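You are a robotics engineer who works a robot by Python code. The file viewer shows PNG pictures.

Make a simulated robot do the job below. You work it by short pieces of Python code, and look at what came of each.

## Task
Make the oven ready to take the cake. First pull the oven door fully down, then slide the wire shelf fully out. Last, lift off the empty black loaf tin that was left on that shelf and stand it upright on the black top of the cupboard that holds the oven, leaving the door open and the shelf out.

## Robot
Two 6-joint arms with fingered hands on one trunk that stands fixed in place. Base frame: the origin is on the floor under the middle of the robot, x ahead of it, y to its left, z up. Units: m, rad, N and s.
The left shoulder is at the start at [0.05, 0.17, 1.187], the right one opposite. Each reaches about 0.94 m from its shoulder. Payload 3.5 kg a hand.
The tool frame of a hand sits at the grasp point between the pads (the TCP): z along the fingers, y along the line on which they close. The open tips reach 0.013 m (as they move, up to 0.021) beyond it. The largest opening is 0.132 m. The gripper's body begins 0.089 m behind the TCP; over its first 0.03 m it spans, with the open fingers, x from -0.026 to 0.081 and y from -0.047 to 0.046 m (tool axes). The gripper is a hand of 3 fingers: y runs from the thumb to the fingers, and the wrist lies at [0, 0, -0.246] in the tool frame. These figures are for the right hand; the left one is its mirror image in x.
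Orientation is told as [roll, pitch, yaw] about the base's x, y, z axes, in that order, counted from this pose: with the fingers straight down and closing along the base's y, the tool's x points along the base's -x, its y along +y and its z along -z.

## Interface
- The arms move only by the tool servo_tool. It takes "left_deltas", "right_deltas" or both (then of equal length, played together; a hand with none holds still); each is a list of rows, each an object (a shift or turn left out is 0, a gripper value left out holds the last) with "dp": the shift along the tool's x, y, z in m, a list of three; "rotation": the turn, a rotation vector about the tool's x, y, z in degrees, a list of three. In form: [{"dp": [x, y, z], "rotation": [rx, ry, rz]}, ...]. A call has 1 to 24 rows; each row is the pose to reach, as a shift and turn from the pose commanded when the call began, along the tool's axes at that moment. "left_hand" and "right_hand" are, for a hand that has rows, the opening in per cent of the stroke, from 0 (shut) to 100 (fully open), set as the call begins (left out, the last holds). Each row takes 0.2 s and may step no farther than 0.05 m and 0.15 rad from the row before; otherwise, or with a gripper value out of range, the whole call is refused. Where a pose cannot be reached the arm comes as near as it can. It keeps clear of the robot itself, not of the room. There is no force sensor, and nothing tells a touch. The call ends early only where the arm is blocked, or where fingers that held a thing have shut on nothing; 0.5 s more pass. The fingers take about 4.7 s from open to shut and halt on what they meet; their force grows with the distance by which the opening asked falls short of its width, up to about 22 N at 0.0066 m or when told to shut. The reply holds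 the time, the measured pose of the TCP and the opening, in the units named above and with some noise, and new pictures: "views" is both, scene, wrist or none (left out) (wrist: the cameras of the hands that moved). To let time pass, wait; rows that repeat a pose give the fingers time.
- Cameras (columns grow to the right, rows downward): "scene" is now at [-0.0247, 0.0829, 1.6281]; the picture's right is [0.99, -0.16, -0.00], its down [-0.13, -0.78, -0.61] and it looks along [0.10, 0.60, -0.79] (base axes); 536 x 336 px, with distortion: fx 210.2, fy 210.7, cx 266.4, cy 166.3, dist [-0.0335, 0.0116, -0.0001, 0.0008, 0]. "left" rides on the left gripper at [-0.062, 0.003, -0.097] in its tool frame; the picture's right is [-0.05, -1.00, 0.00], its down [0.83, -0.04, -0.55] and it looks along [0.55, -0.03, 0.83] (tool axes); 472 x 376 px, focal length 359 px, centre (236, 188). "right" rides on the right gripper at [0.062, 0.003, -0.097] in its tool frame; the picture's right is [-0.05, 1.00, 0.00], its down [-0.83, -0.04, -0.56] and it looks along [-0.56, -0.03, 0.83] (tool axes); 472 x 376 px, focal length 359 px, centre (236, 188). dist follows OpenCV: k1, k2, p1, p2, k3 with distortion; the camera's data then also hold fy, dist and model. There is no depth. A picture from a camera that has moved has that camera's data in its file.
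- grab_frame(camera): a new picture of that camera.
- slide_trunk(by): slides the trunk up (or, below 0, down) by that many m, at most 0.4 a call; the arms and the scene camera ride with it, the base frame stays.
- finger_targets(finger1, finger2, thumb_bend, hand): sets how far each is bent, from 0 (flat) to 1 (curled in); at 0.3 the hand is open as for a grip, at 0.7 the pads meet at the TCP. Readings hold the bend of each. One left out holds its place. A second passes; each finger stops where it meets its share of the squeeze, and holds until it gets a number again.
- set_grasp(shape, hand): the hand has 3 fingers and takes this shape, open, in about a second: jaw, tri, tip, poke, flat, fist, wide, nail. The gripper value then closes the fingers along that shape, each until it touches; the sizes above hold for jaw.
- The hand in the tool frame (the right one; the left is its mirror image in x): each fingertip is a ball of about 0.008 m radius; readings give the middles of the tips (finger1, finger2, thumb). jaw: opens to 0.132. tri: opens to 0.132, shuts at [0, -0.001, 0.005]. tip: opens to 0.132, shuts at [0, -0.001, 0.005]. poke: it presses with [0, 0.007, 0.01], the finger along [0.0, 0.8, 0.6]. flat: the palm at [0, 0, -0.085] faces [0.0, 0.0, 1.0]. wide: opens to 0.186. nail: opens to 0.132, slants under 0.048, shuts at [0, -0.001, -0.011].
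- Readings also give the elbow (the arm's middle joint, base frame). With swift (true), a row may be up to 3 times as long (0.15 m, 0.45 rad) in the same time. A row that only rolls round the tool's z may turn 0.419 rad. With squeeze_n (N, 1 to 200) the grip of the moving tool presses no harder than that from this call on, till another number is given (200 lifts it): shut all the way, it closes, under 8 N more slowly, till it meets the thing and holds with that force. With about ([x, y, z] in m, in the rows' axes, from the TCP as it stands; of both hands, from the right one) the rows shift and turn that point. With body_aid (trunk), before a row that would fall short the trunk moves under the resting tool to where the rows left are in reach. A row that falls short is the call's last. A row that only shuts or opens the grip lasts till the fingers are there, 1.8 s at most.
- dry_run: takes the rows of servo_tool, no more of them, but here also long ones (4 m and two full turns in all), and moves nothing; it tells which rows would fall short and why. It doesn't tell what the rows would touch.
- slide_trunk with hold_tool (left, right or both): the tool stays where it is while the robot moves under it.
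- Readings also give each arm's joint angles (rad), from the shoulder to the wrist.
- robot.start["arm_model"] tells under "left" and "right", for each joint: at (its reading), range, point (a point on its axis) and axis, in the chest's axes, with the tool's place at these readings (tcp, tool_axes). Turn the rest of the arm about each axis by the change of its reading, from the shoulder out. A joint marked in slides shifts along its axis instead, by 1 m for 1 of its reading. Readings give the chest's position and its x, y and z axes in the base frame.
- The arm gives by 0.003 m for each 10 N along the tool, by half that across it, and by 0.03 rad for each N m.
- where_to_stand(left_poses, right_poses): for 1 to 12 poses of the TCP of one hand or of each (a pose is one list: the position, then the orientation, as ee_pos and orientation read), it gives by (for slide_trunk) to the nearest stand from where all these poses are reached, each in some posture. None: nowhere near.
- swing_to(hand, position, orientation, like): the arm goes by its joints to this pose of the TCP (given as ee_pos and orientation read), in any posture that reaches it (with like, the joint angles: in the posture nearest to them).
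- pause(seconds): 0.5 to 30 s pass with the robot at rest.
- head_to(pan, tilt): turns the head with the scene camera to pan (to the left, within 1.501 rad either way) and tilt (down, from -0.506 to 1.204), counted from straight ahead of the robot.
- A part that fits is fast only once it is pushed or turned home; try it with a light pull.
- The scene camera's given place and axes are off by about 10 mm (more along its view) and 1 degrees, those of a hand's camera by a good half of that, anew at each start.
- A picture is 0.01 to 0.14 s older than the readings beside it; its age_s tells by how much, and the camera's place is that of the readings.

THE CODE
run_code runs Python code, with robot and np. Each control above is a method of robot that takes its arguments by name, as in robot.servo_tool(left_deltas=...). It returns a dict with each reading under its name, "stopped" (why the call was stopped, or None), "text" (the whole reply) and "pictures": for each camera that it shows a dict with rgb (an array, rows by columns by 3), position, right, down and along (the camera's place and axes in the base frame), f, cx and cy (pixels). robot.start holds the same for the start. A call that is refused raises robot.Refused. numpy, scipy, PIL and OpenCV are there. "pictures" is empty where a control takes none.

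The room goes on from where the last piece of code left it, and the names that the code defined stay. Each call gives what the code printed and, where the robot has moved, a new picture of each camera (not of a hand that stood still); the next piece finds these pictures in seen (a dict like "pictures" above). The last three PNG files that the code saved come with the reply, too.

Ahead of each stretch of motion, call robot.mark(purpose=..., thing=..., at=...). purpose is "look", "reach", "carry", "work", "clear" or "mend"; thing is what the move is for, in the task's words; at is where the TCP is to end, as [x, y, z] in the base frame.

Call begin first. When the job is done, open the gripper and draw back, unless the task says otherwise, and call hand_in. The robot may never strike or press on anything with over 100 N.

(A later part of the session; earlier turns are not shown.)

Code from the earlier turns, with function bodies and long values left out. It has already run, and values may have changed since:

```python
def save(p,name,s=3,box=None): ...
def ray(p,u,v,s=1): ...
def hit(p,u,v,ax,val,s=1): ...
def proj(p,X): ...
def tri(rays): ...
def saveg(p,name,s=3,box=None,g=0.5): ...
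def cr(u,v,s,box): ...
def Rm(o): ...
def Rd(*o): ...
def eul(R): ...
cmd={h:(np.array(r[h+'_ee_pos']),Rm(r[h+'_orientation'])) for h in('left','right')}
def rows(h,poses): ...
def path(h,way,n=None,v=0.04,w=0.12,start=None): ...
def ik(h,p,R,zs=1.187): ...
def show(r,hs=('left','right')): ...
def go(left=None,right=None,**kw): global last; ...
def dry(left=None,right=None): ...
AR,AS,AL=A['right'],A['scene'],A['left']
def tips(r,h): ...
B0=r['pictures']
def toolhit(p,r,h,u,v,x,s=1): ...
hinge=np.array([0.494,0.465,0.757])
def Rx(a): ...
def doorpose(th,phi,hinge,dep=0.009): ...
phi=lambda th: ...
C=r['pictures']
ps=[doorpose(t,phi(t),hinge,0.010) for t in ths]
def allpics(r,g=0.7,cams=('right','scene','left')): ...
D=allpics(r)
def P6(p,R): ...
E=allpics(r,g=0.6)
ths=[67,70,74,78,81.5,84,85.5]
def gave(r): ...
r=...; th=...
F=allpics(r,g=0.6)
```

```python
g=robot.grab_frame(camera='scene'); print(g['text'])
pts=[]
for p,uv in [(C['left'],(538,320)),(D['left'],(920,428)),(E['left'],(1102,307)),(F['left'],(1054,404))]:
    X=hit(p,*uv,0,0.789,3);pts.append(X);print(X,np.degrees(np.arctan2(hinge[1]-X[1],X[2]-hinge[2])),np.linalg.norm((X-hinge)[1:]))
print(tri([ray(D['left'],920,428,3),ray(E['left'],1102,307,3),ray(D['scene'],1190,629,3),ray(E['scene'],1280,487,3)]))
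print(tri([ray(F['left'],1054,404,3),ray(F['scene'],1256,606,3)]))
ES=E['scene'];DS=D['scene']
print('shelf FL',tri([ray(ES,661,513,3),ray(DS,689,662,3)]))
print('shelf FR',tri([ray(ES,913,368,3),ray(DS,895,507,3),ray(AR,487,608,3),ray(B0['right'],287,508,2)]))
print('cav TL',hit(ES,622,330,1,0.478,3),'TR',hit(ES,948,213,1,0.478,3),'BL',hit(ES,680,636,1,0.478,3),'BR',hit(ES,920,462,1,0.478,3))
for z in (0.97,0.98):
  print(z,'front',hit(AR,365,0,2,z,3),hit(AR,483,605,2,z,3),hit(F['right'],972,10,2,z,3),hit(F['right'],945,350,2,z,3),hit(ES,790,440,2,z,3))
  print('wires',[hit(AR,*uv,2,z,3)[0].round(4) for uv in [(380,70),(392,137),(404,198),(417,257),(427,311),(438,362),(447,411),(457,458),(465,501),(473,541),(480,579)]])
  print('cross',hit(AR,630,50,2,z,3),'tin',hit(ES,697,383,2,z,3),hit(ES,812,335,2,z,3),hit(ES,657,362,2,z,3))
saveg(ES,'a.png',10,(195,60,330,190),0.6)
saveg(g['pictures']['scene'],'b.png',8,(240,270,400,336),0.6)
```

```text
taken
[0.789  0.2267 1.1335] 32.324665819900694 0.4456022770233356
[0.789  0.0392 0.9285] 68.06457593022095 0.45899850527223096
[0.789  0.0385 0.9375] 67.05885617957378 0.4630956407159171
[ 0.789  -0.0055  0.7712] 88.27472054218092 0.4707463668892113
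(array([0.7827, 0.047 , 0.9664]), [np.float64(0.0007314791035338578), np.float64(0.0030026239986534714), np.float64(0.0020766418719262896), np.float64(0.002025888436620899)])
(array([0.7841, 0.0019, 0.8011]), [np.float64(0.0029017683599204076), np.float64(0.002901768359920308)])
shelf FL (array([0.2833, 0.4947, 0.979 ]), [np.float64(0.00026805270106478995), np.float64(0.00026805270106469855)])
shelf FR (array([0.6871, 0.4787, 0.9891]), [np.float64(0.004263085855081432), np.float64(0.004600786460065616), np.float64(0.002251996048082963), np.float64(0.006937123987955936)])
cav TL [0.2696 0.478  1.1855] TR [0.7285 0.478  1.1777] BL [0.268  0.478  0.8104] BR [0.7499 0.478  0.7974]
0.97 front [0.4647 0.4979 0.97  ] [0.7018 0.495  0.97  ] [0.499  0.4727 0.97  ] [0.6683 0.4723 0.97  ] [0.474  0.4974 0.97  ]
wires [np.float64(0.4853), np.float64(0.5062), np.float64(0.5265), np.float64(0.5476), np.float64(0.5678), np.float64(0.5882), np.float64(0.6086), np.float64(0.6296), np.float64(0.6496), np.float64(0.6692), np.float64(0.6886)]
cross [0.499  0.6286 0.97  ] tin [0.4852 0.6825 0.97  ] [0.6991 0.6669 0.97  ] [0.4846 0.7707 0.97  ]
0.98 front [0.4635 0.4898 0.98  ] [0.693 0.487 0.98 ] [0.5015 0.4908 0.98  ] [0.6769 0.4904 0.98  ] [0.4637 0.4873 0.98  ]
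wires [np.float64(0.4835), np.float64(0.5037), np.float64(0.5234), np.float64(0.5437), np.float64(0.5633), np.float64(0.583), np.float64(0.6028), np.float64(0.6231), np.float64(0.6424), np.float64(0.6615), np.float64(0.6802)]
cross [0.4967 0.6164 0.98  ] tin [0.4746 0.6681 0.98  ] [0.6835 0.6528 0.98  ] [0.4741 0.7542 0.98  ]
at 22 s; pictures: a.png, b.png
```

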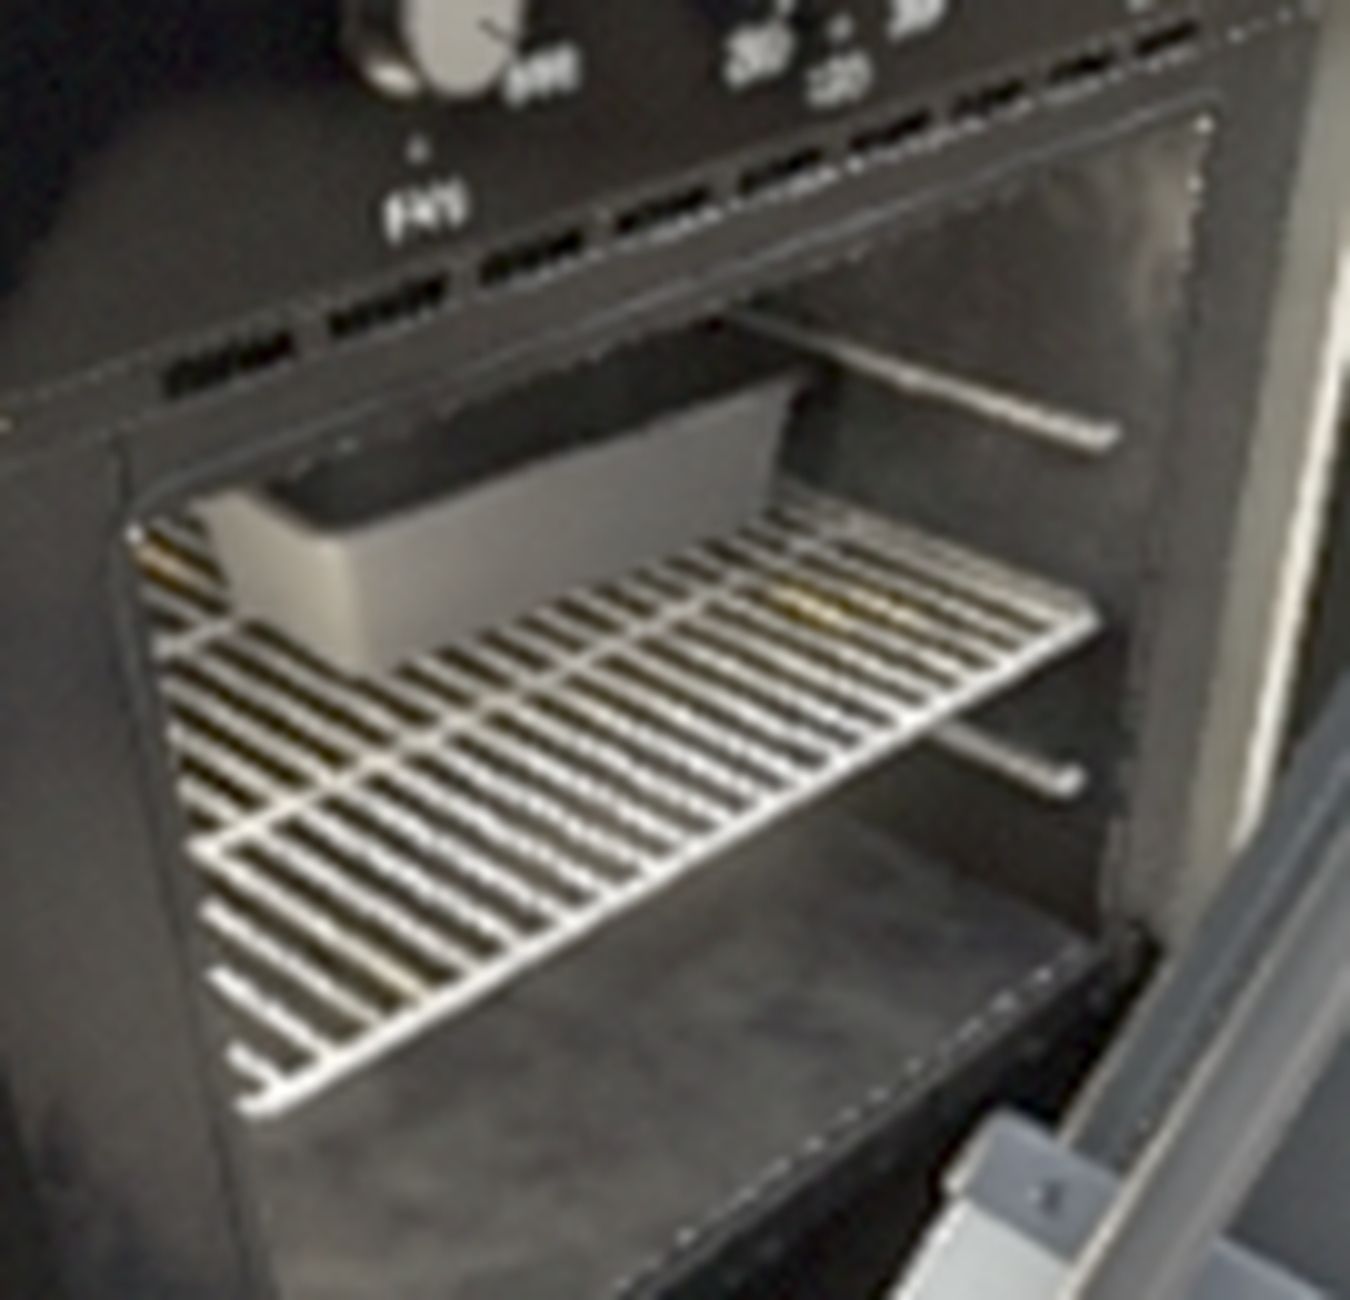

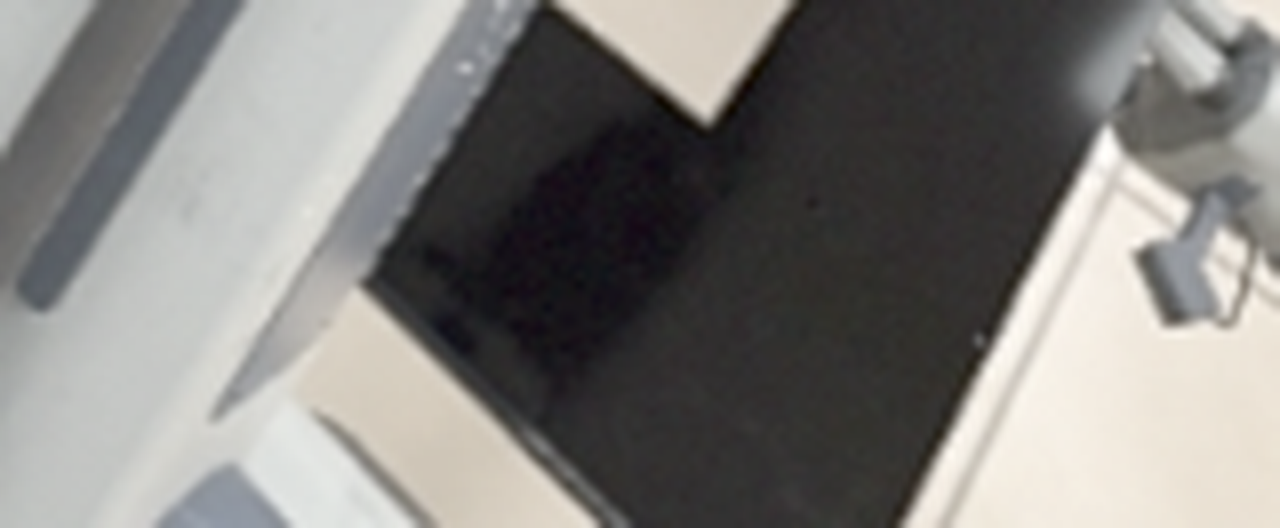

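```python
rel=doorpose(86.9,phi(86.9),hinge,0.011)
zt=rel[1][:,2]
out=[(rel[0]-d*zt,rel[1]) for d in (0.012,0.035,0.062)]
Rs=Rd(84,0,0)
preS=np.array([0.503,0.425,0.988])
pth=path('right',[((0.494,-0.05,0.715),Rd(101,0,0)),((0.494,-0.058,0.80),Rd(94,0,0)),((0.495,0.0,0.90),Rd(88,0,0)),((0.498,0.18,0.975),Rs),(preS,Rs)],start=out[-1],n=21)
for p,R in out+pth: print(p,ik('right',p,R,0.937))
dry(right=out+pth)
```

```text
[0.494  0.0471 0.7142] {'w': array([ 0.494 , -0.1891,  0.6457]), 'L': np.float64(0.531), 'yaw': np.float64(-2.5), 'pit': np.float64(-33.2), 'wp': np.float64(100.8)}
[0.494  0.025  0.7078] {'w': array([ 0.494 , -0.2112,  0.6393]), 'L': np.float64(0.536), 'yaw': np.float64(-5.3), 'pit': np.float64(-33.7), 'wp': np.float64(103.2)}
[ 0.494  -0.0009  0.7003] {'w': array([ 0.494 , -0.2372,  0.6318]), 'L': np.float64(0.543), 'yaw': np.float64(-8.6), 'pit': np.float64(-34.2), 'wp': np.float64(106.0)}
[ 0.494  -0.0166  0.7025] {'w': array([ 0.494 , -0.2545,  0.64  ]), 'L': np.float64(0.541), 'yaw': np.float64(-10.8), 'pit': np.float64(-33.3), 'wp': np.float64(106.9)}
[ 0.494  -0.0439  0.7107] {'w': array([ 0.494 , -0.2847,  0.6603]), 'L': np.float64(0.536), 'yaw': np.float64(-14.5), 'pit': np.float64(-31.1), 'wp': np.float64(108.4)}
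[ 0.494  -0.0619  0.7362] {'w': array([ 0.494 , -0.3052,  0.6999]), 'L': np.float64(0.521), 'yaw': np.float64(-16.9), 'pit': np.float64(-27.1), 'wp': np.float64(108.9)}
[ 0.494  -0.0628  0.7745] {'w': array([ 0.494 , -0.3077,  0.7505]), 'L': np.float64(0.501), 'yaw': np.float64(-17.2), 'pit': np.float64(-21.9), 'wp': np.float64(108.1)}
[ 0.4941 -0.054   0.8143] {'w': array([ 0.4941, -0.2996,  0.8009]), 'L': np.float64(0.482), 'yaw': np.float64(-16.3), 'pit': np.float64(-16.4), 'wp': np.float64(106.5)}
[ 0.4943 -0.0396  0.8489] {'w': array([ 0.4943, -0.2855,  0.8445]), 'L': np.float64(0.468), 'yaw': np.float64(-14.6), 'pit': np.float64(-11.4), 'wp': np.float64(104.5)}
[ 0.4946 -0.0203  0.8783] {'w': array([ 0.4946, -0.2663,  0.8815]), 'L': np.float64(0.458), 'yaw': np.float64(-12.2), 'pit': np.float64(-7.0), 'wp': np.float64(102.0)}
[0.4951 0.0035 0.9031] {'w': array([ 0.4951, -0.2424,  0.9124]), 'L': np.float64(0.452), 'yaw': np.float64(-9.2), 'pit': np.float64(-3.1), 'wp': np.float64(99.1)}
[0.4955 0.0314 0.9237] {'w': array([ 0.4955, -0.2142,  0.9381]), 'L': np.float64(0.448), 'yaw': np.float64(-5.7), 'pit': np.float64(0.1), 'wp': np.float64(95.7)}
[0.496  0.0627 0.9405] {'w': array([ 0.496 , -0.1826,  0.959 ]), 'L': np.float64(0.447), 'yaw': np.float64(-1.6), 'pit': np.float64(2.8), 'wp': np.float64(91.8)}
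[0.4966 0.0964 0.9541] {'w': array([ 0.4966, -0.1486,  0.9756]), 'L': np.float64(0.449), 'yaw': np.float64(2.7), 'pit': np.float64(4.9), 'wp': np.float64(87.7)}
[0.4972 0.1319 0.9647] {'w': array([ 0.4972, -0.113 ,  0.9885]), 'L': np.float64(0.454), 'yaw': np.float64(7.3), 'pit': np.float64(6.5), 'wp': np.float64(83.4)}
[0.4978 0.1681 0.9728] {'w': array([ 0.4978, -0.0766,  0.9982]), 'L': np.float64(0.462), 'yaw': np.float64(11.8), 'pit': np.float64(7.6), 'wp': np.float64(79.2)}
[0.4984 0.2044 0.9788] {'w': array([ 0.4984, -0.0402,  1.0051]), 'L': np.float64(0.472), 'yaw': np.float64(16.1), 'pit': np.float64(8.3), 'wp': np.float64(75.0)}
[0.4991 0.2404 0.9831] {'w': array([ 0.4991, -0.0042,  1.0098]), 'L': np.float64(0.484), 'yaw': np.float64(20.3), 'pit': np.float64(8.6), 'wp': np.float64(71.1)}
[0.4998 0.2762 0.9859] {'w': array([0.4998, 0.0316, 1.0126]), 'L': np.float64(0.499), 'yaw': np.float64(24.1), 'pit': np.float64(8.7), 'wp': np.float64(67.3)}
[0.5006 0.3118 0.9875] {'w': array([0.5006, 0.0672, 1.0141]), 'L': np.float64(0.515), 'yaw': np.float64(27.8), 'pit': np.float64(8.6), 'wp': np.float64(63.8)}
[0.5013 0.3472 0.9882] {'w': array([0.5013, 0.1026, 1.0144]), 'L': np.float64(0.533), 'yaw': np.float64(31.1), 'pit': np.float64(8.4), 'wp': np.float64(60.4)}
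[0.5021 0.3826 0.9883] {'w': array([0.5021, 0.138 , 1.0142]), 'L': np.float64(0.552), 'yaw': np.float64(34.3), 'pit': np.float64(8.0), 'wp': np.float64(57.3)}
[0.5027 0.4109 0.9881] {'w': array([0.5027, 0.1662, 1.0139]), 'L': np.float64(0.569), 'yaw': np.float64(36.6), 'pit': np.float64(7.8), 'wp': np.float64(55.0)}
[0.503 0.425 0.988] {'w': array([0.503 , 0.1803, 1.0137]), 'L': np.float64(0.578), 'yaw': np.float64(37.7), 'pit': np.float64(7.6), 'wp': np.float64(53.9)}
every row is in reach
right fingertips at the last pose, as now bent (base frame): [[0.491, 0.43, 0.992], [0.515, 0.431, 0.992], [0.503, 0.425, 0.987]]
at 22 s; pictures: scene
```

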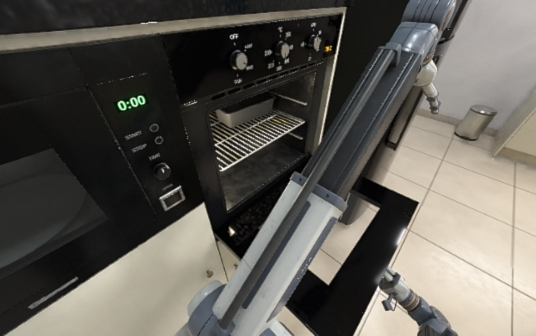

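```python
end=(np.array([0.494,-0.05,0.708]),Rd(102,0,0))
robot.mark(purpose="clear",thing="oven door",at=[float(x) for x in end[0]])
r=go(right=path('right',[rel],n=5),right_hand=24,views='wrist')
saveg(r['pictures']['right'],'d.png',2,g=0.6)
if r['right_opening']>0.024:
    r=go(right=out+[(np.array([0.494,-0.03,0.70]),Rd(104,0,0)),end],views='both')
    saveg(r['pictures']['scene'],'a.png',3,g=0.6)
    saveg(robot.grab_frame(camera='left')['pictures']['left'],'b.png',3,g=0.6)
```

```text
t 23.6 stopped None chest [0.001, 0.0001, 0.9354]
right [0.4929 0.0571 0.7176] [106.5  -0.1  -0.1] err [-0.0011 -0.0016  0.0001] rot err [ 0.28 -0.11 -0.06] open 0.031 [0.6, 0.6, 0.61] [[0.0125, 0.0235, 0.0053], [-0.0112, 0.0249, 0.0057], [0.0002, -0.0261, 0.0041]] q [0.017, 0.995, 0.0, 0.108, 1.805, -1.74, -2.126]
t 25.8 stopped None chest [0.001, 0.0, 0.9354]
right [ 0.495  -0.0502  0.7074] [101.9   0.    0.2] err [ 0.001  -0.0002 -0.0006] rot err [-0.07 -0.    0.17] open 0.0321 [0.6, 0.6, 0.6] [[0.0125, 0.0235, 0.0053], [-0.0112, 0.0249, 0.0057], [0.0002, -0.0261, 0.0041]] q [0.265, 1.026, 0.0, 0.119, 1.616, -1.906, -2.082]
at 26 s; pictures: scene, right, d.png, a.png, b.png
```

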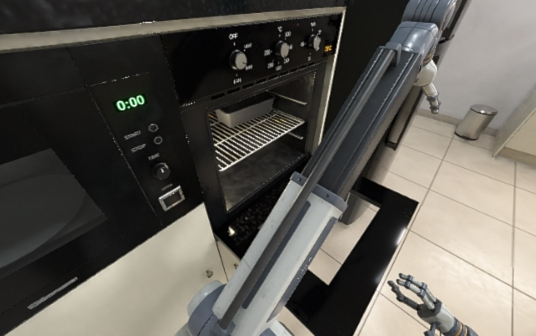

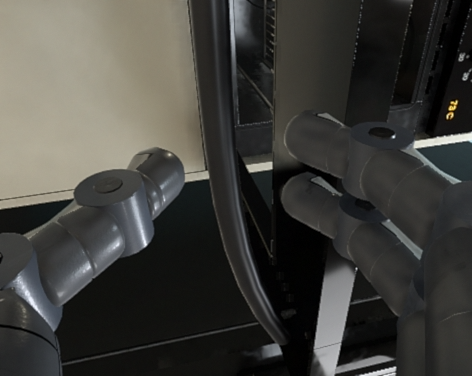

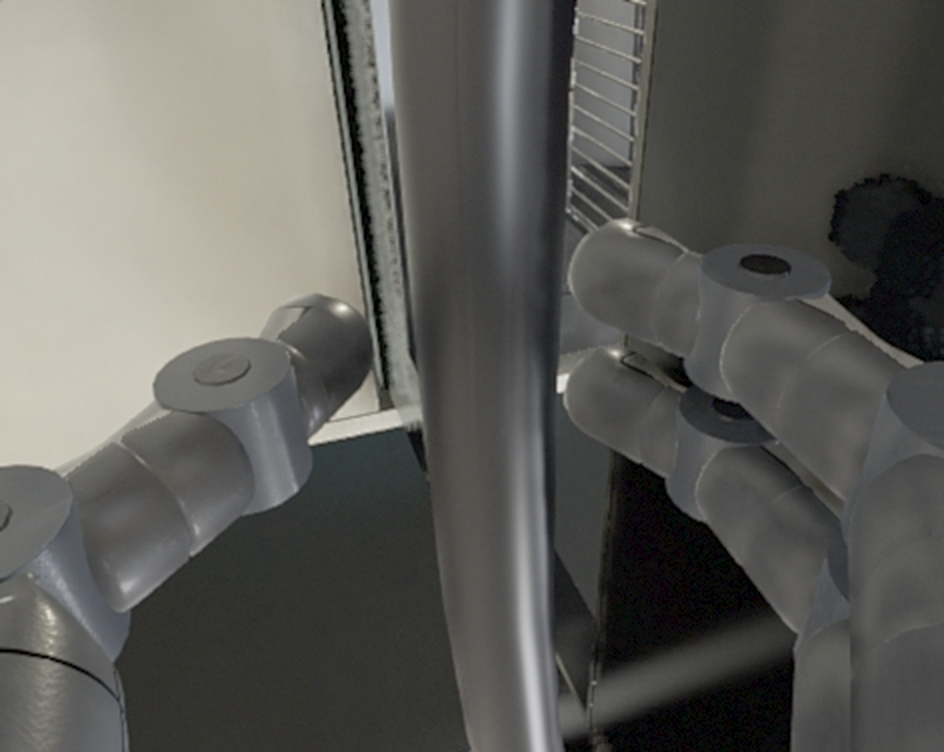

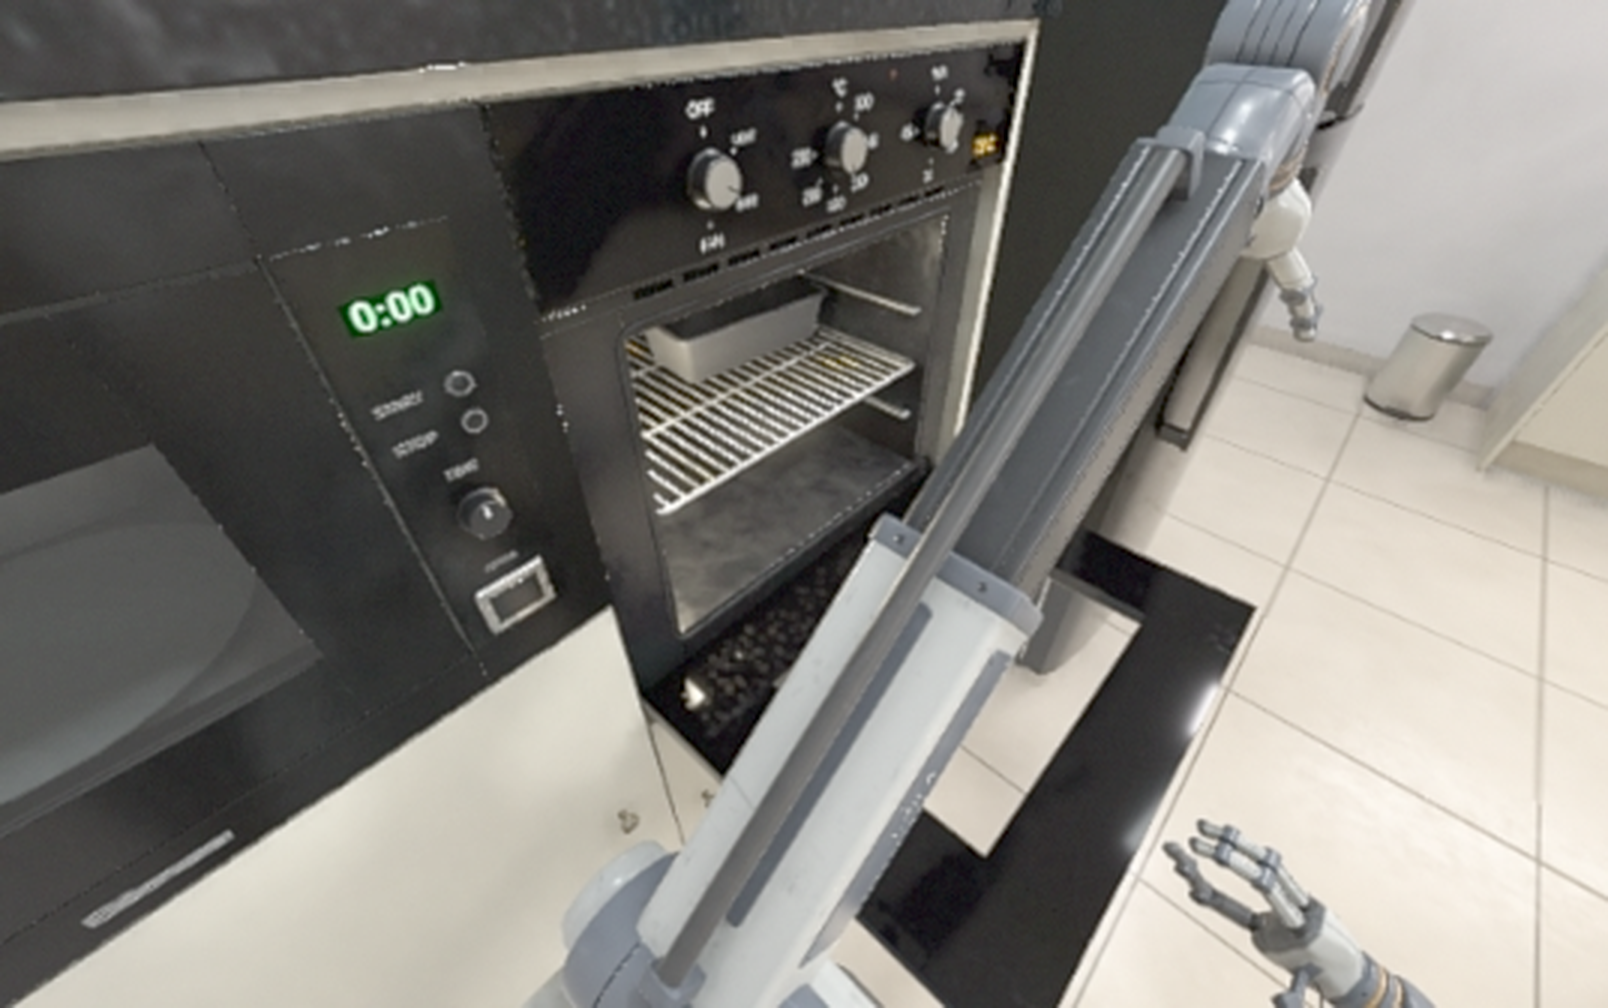

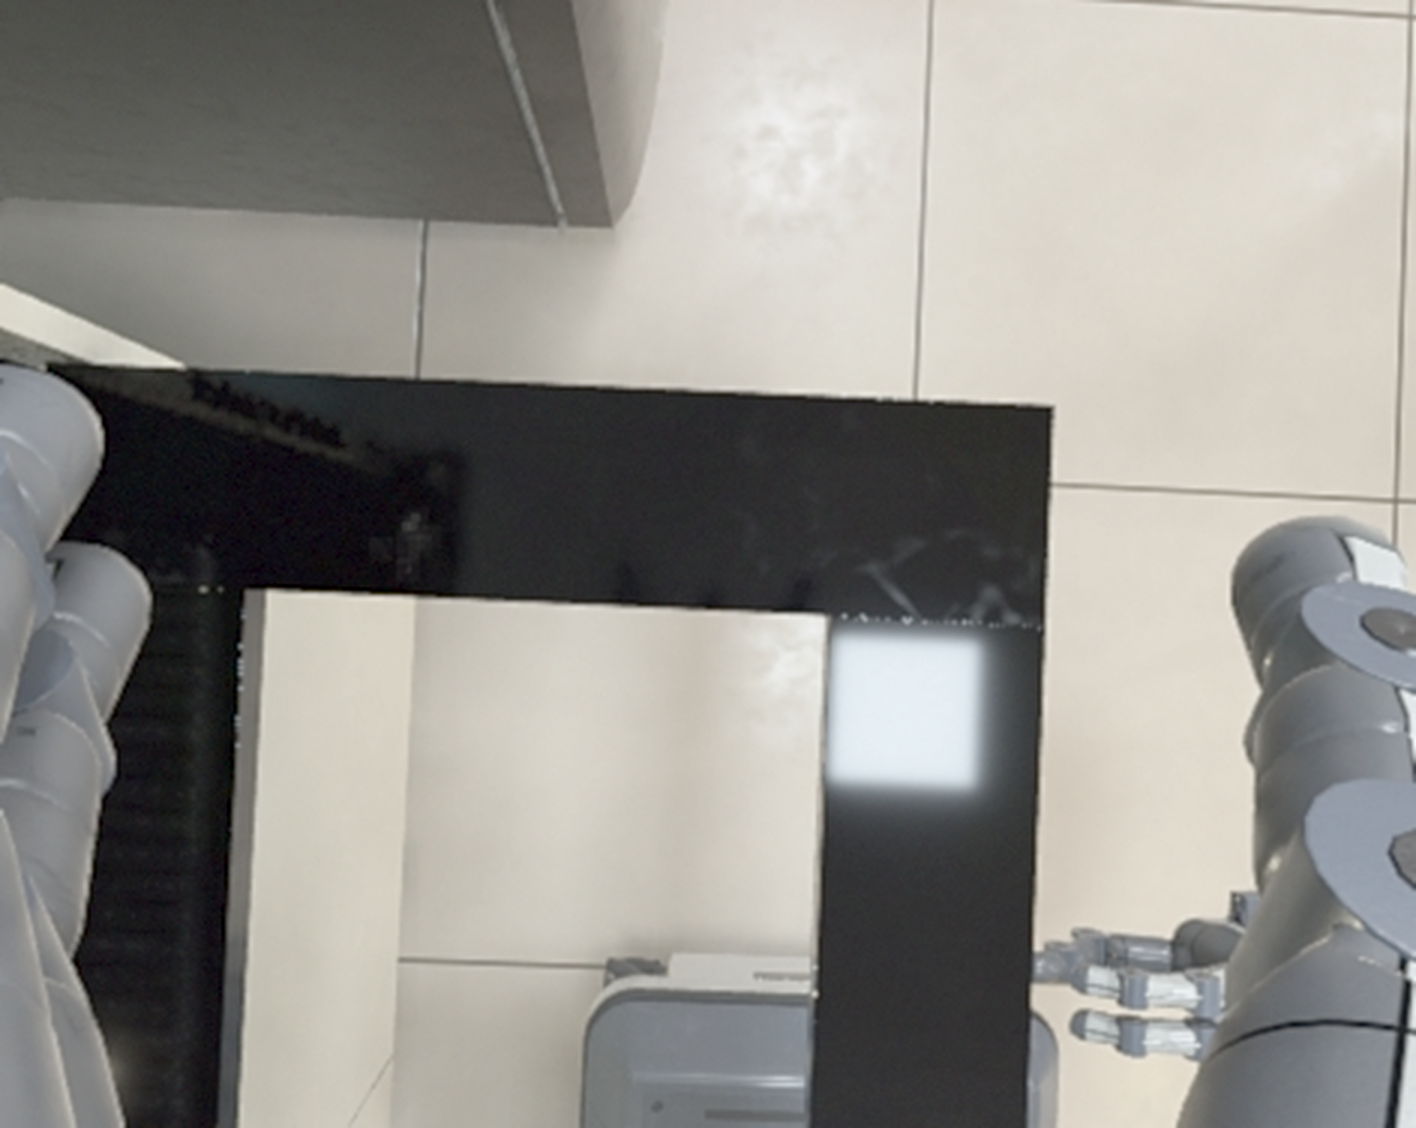

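```python
Rs=Rd(80,0,0)
preS=np.array([0.503,0.445,0.988])
robot.mark(purpose="reach",thing="wire shelf",at=[0.503,0.497,0.979])
pth=path('right',[((0.494,-0.05,0.80),Rd(94,0,0)),((0.495,0.01,0.885),Rd(87,0,0)),((0.498,0.19,0.965),Rd(81,0,0)),(preS,Rs)],n=19)
r=go(right=pth,views='both')
Gp=allpics(r,g=0.8,cams=('right','scene'))
```

```text
t 30.8 stopped None chest [0.001, 0.0006, 0.9354]
right [0.5035 0.4462 0.9888] [79.8  0.   0. ] err [0.0005 0.0012 0.0008] rot err [-0.24  0.    0.  ] open 0.0321 [0.6, 0.6, 0.6] [[0.0125, 0.0235, 0.0053], [-0.0112, 0.0249, 0.0057], [0.0002, -0.0261, 0.0041]] q [-0.688, 1.733, 0.0, 0.175, 1.223, -0.941, -1.234]
at 31 s; pictures: scene, right, a.png, b.png
```

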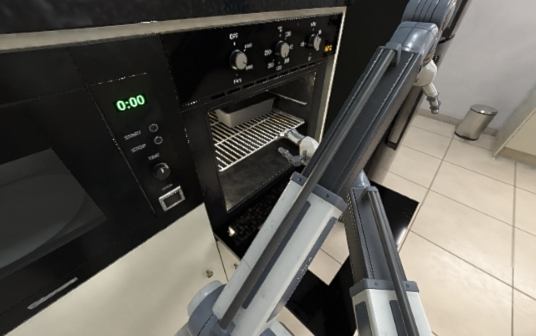

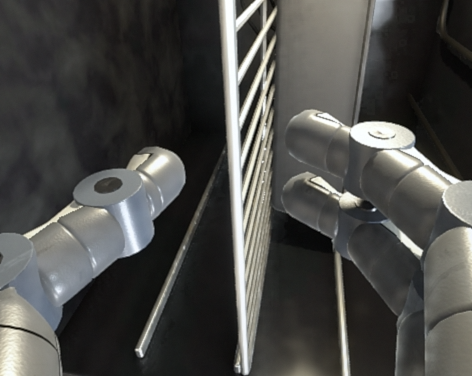

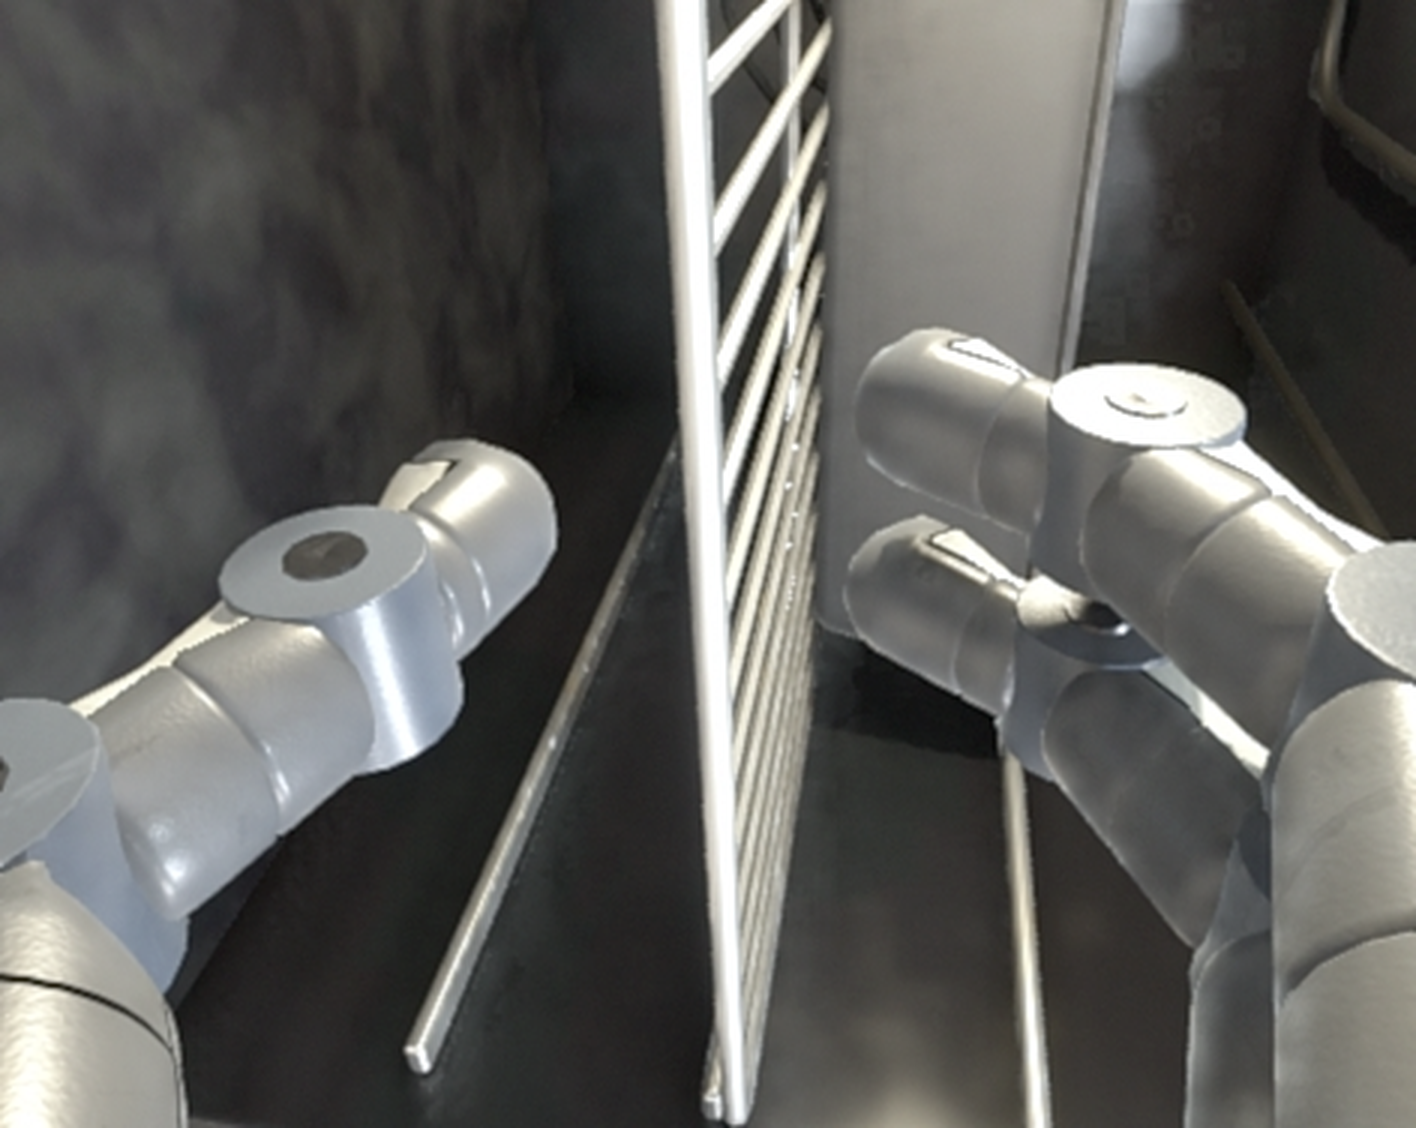

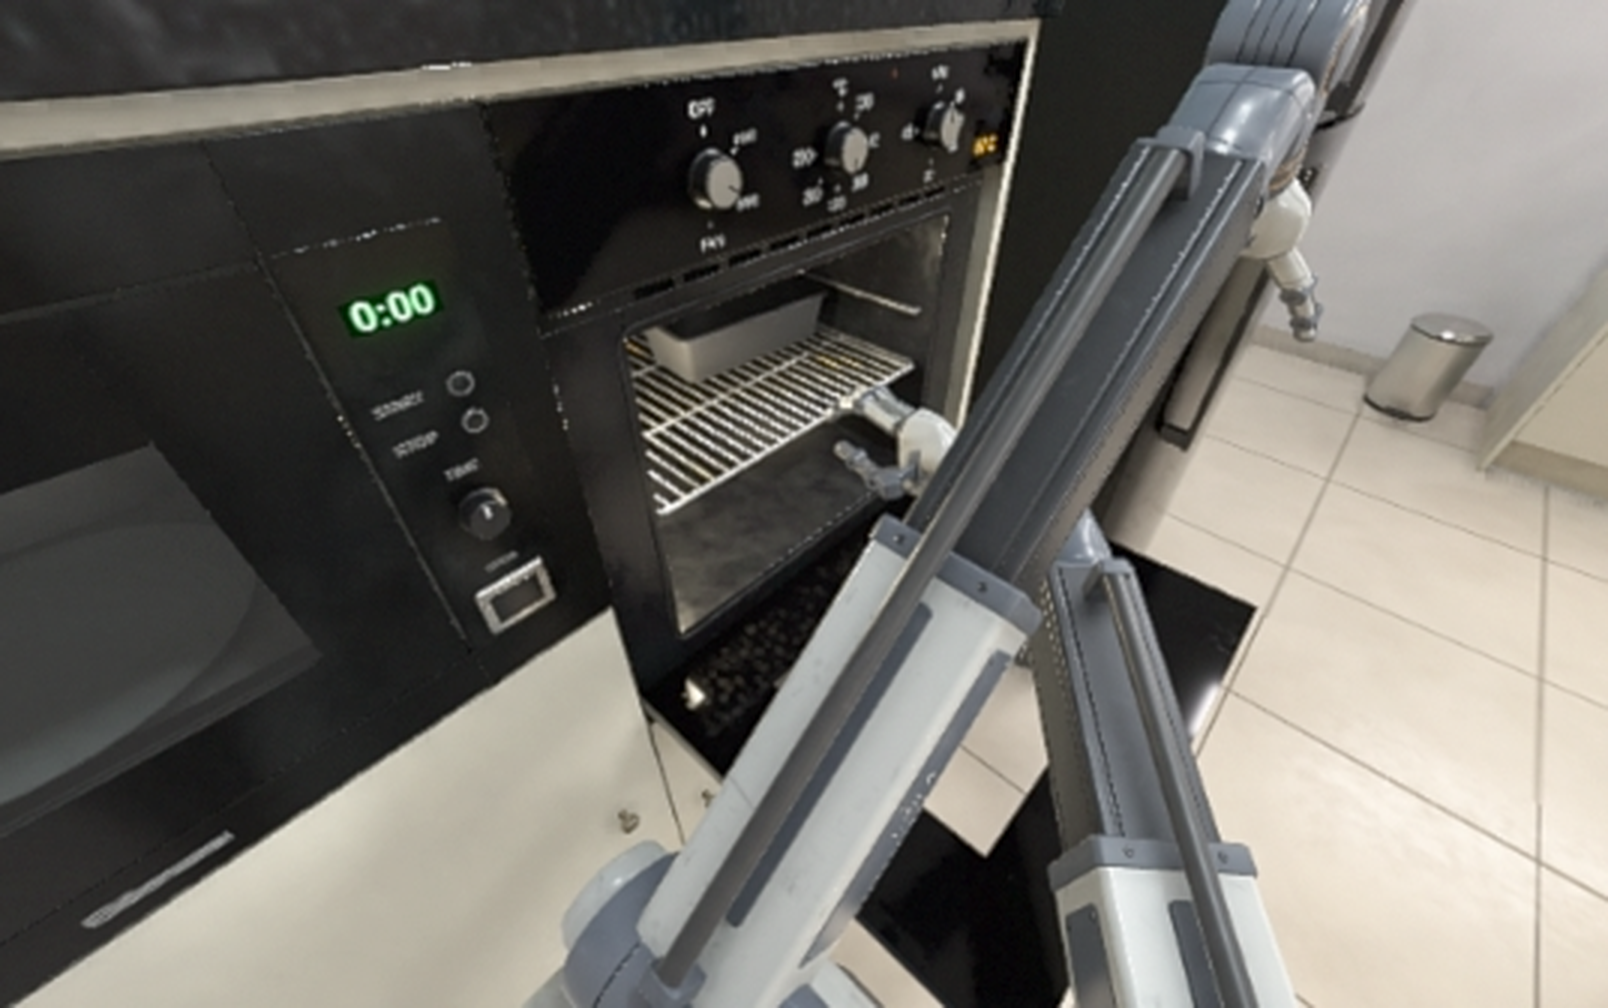

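```python
GR=Gp['right']
def linex(obs):
    A_=[];b_=[]
    for p,uv,s in obs:
        o,d=ray(p,*uv,s);n=np.array([-d[2],d[1]]);n/=np.linalg.norm(n);A_.append(n);b_.append(n@o[1:])
    x=np.linalg.lstsq(np.array(A_),np.array(b_),rcond=None)[0];return x,np.array(A_)@x-b_
print(linex([(GR,(696,330),3),(AR,(400,200),3),(B0['right'],(200,160),2),(F['right'],(968,60),3),(ES,(790,440),3)]))
print(linex([(GR,(696,330),3),(AR,(400,200),3),(B0['right'],(200,160),2)]))
for uv in [(686,105),(693,275),(700,428),(706,555),(737,1118)]: print(hit(GR,*uv,1,0.489,3))
o,a=ray(GR,672,300,3);o,b=ray(GR,717,300,3);print('diam',np.arccos(a@b)*np.linalg.norm(hit(GR,695,300,1,0.489,3)-o))
for y in (0.65,0.66): print('tin',hit(GR,832,100,1,y+0.01,3),hit(GR,1113,100,1,y,3),hit(GR,818,625,1,y+0.01,3),hit(GR,1075,350,1,y,3))
```

```text
(array([0.4889, 0.9789]), array([-0.0002,  0.0005, -0.0008, -0.    ,  0.0004]))
(array([0.4891, 0.979 ]), array([-0.0001,  0.0007, -0.0006]))
[0.4681 0.489  0.9795]
[0.4894 0.489  0.9791]
[0.5122 0.489  0.9788]
[0.5344 0.489  0.9786]
[0.6972 0.489  0.9778]
diam 0.006112086495514111
tin [0.5    0.66   0.9835] [0.4992 0.65   1.054 ] [0.6762 0.66   0.981 ] [0.5652 0.65   1.0538]
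tin [0.5019 0.67   0.9826] [0.5011 0.66   1.0555] [0.6838 0.67   0.9801] [0.5693 0.66   1.0553]
at 31 s; pictures: none, as the robot has not moved
```

```python
Rs=Rd(84,0,0)
GS=np.array([0.490,0.4965,0.9785])
robot.mark(purpose="reach",thing="wire shelf",at=[float(x) for x in GS])
r=go(right=path('right',[(GS,Rs)],n=4),right_hand=14,views='wrist')
saveg(r['pictures']['right'],'d.png',2,g=0.8)
r=go(right=[cmd['right']],right_hand=0,views='both')
Hp=allpics(r,g=0.8,cams=('right','scene'))
```

```text
t 32.1 stopped None chest [0.001, 0.0006, 0.9354]
right [0.4904 0.4972 0.9794] [83.8 -0.1  0.1] err [0.0004 0.0007 0.0009] rot err [-0.23 -0.11  0.06] open 0.0174 [0.64, 0.64, 0.65] [[0.0114, 0.0184, 0.0052], [-0.0121, 0.0176, 0.006], [0.0004, -0.0178, 0.0041]] q [-0.764, 1.686, 0.0, 0.194, 1.316, -0.836, -1.316]
t 33.2 stopped None chest [0.0005, 0.0006, 0.9355]
right [0.49   0.4986 0.9801] [83.8 -0.1  0.1] err [0.     0.0021 0.0016] rot err [-0.23 -0.11  0.06] open 0.0012 [0.7, 0.7, 0.69] [[0.0122, 0.0092, 0.0047], [-0.0123, 0.0082, 0.0062], [0.0002, -0.0089, 0.0042]] q [-0.764, 1.686, 0.0, 0.194, 1.316, -0.836, -1.316]
at 33 s; pictures: scene, right, d.png, a.png, b.png
```

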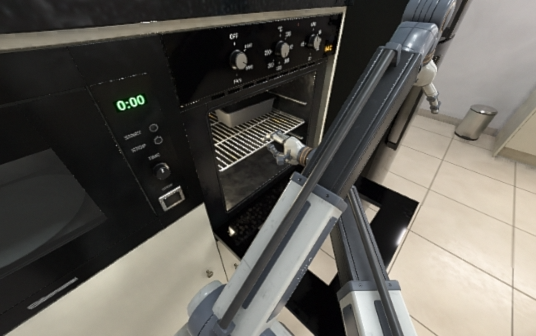

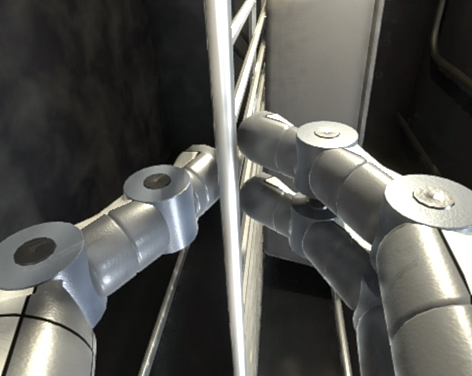

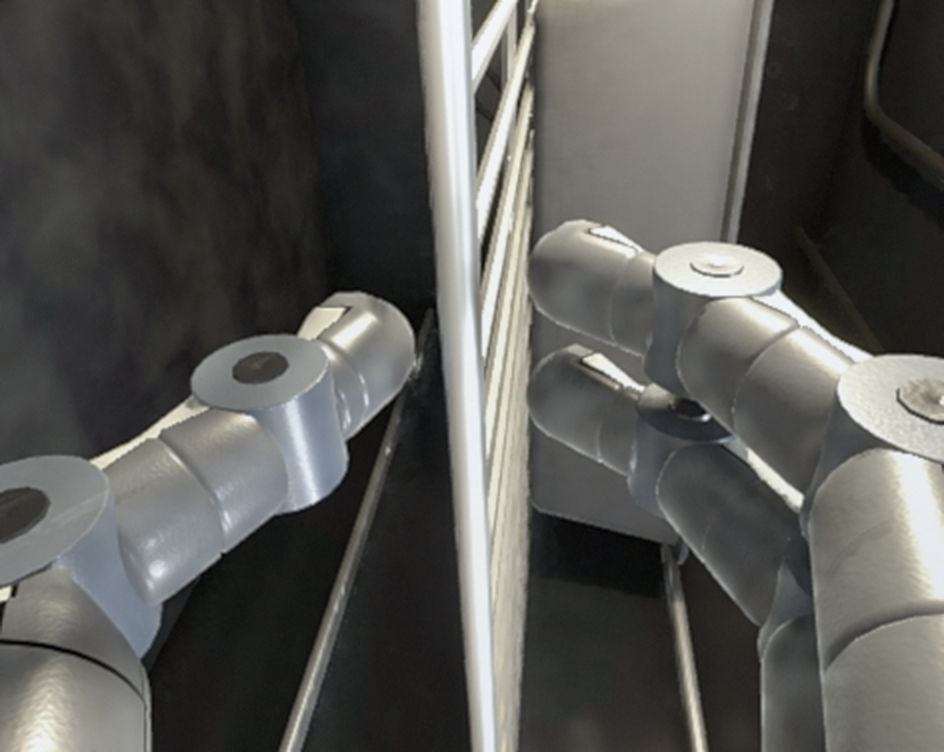

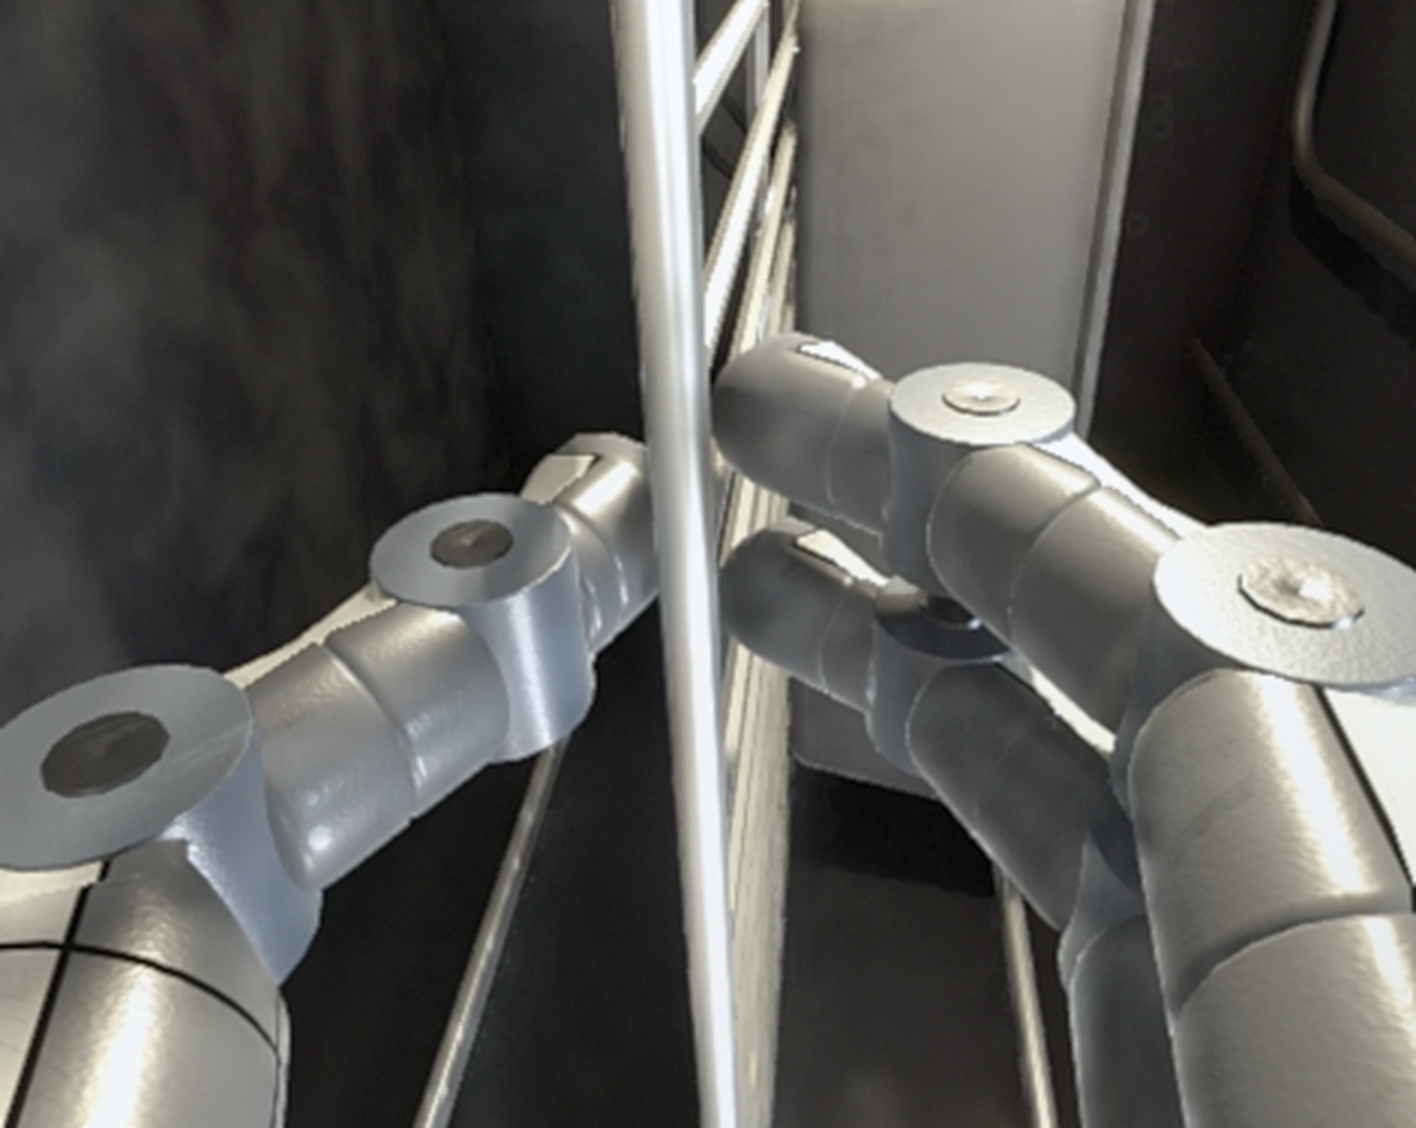

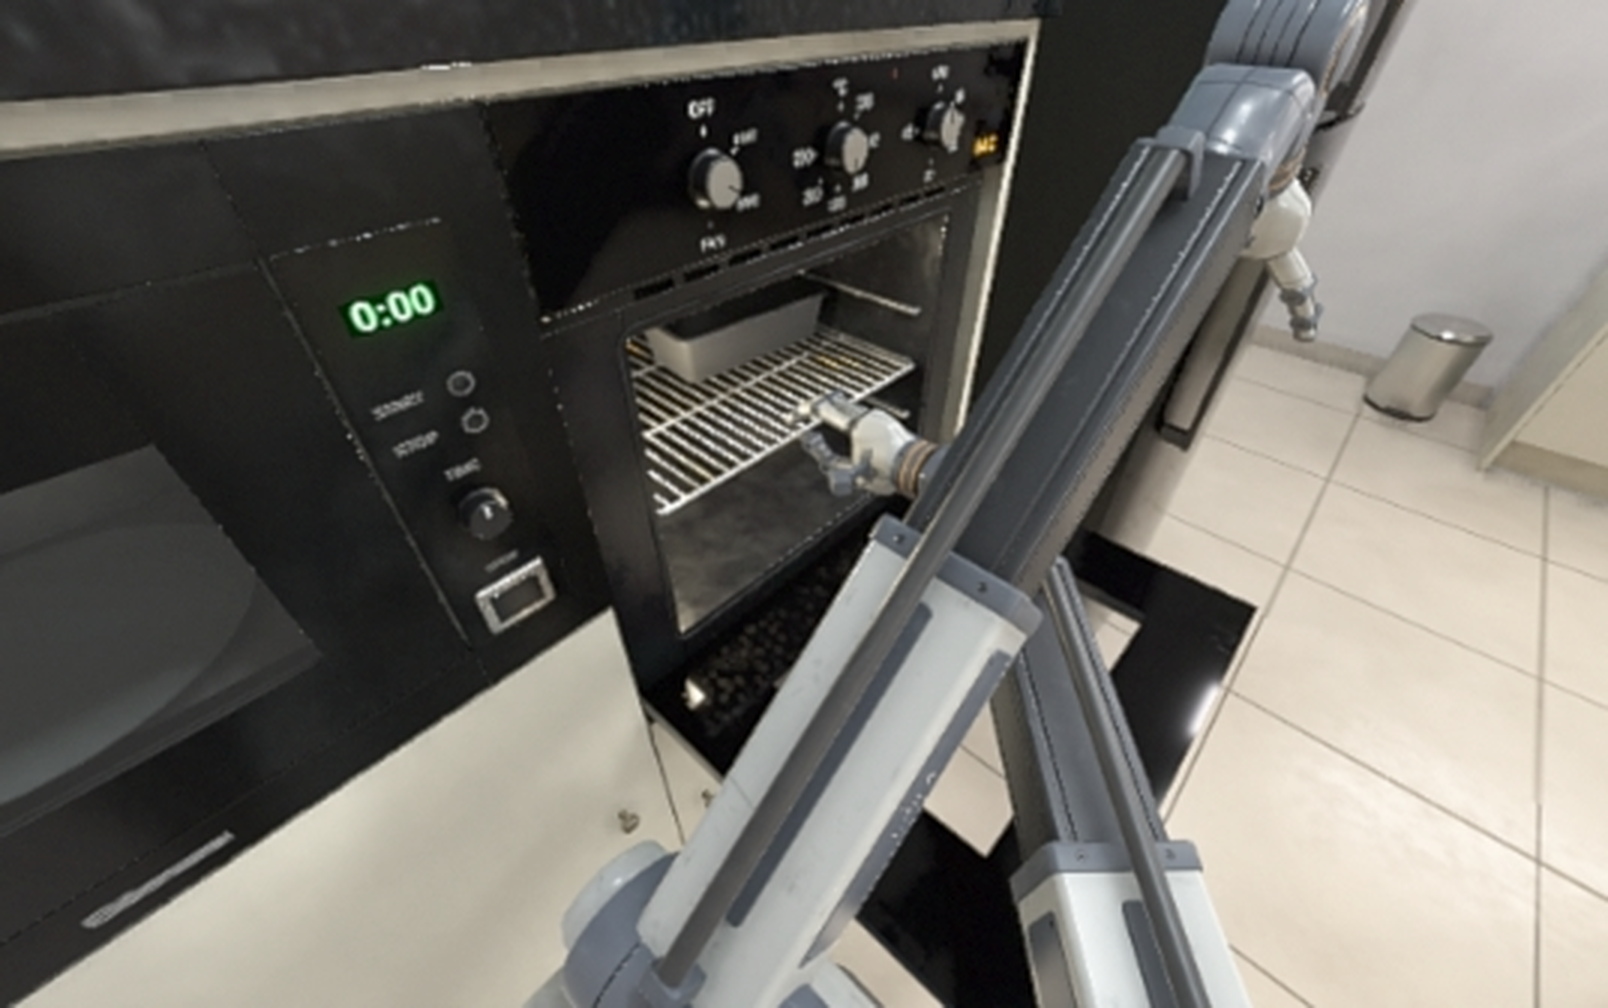

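```python
robot.mark(purpose="work",thing="wire shelf",at=[0.490,0.24,0.9785])
r=go(right=path('right',[(GS+[0,-0.19,0],Rs)],n=11),views='both')
Ip=allpics(r,g=0.8)
```

```text
t 35.8 stopped None chest [0.0007, 0.0005, 0.9355]
right [0.4902 0.3086 0.9805] [84.  -0.1  0. ] err [0.0002 0.0021 0.002 ] rot err [-0.   -0.11 -0.  ] open 0.0008 [0.7, 0.7, 0.69] [[0.0122, 0.0092, 0.0047], [-0.0116, 0.0081, 0.0065], [0.0002, -0.0089, 0.0042]] q [-0.487, 1.71, 0.0, 0.082, 1.382, -1.107, -1.365]
at 36 s; pictures: scene, right, a.png, b.png, c.png
```

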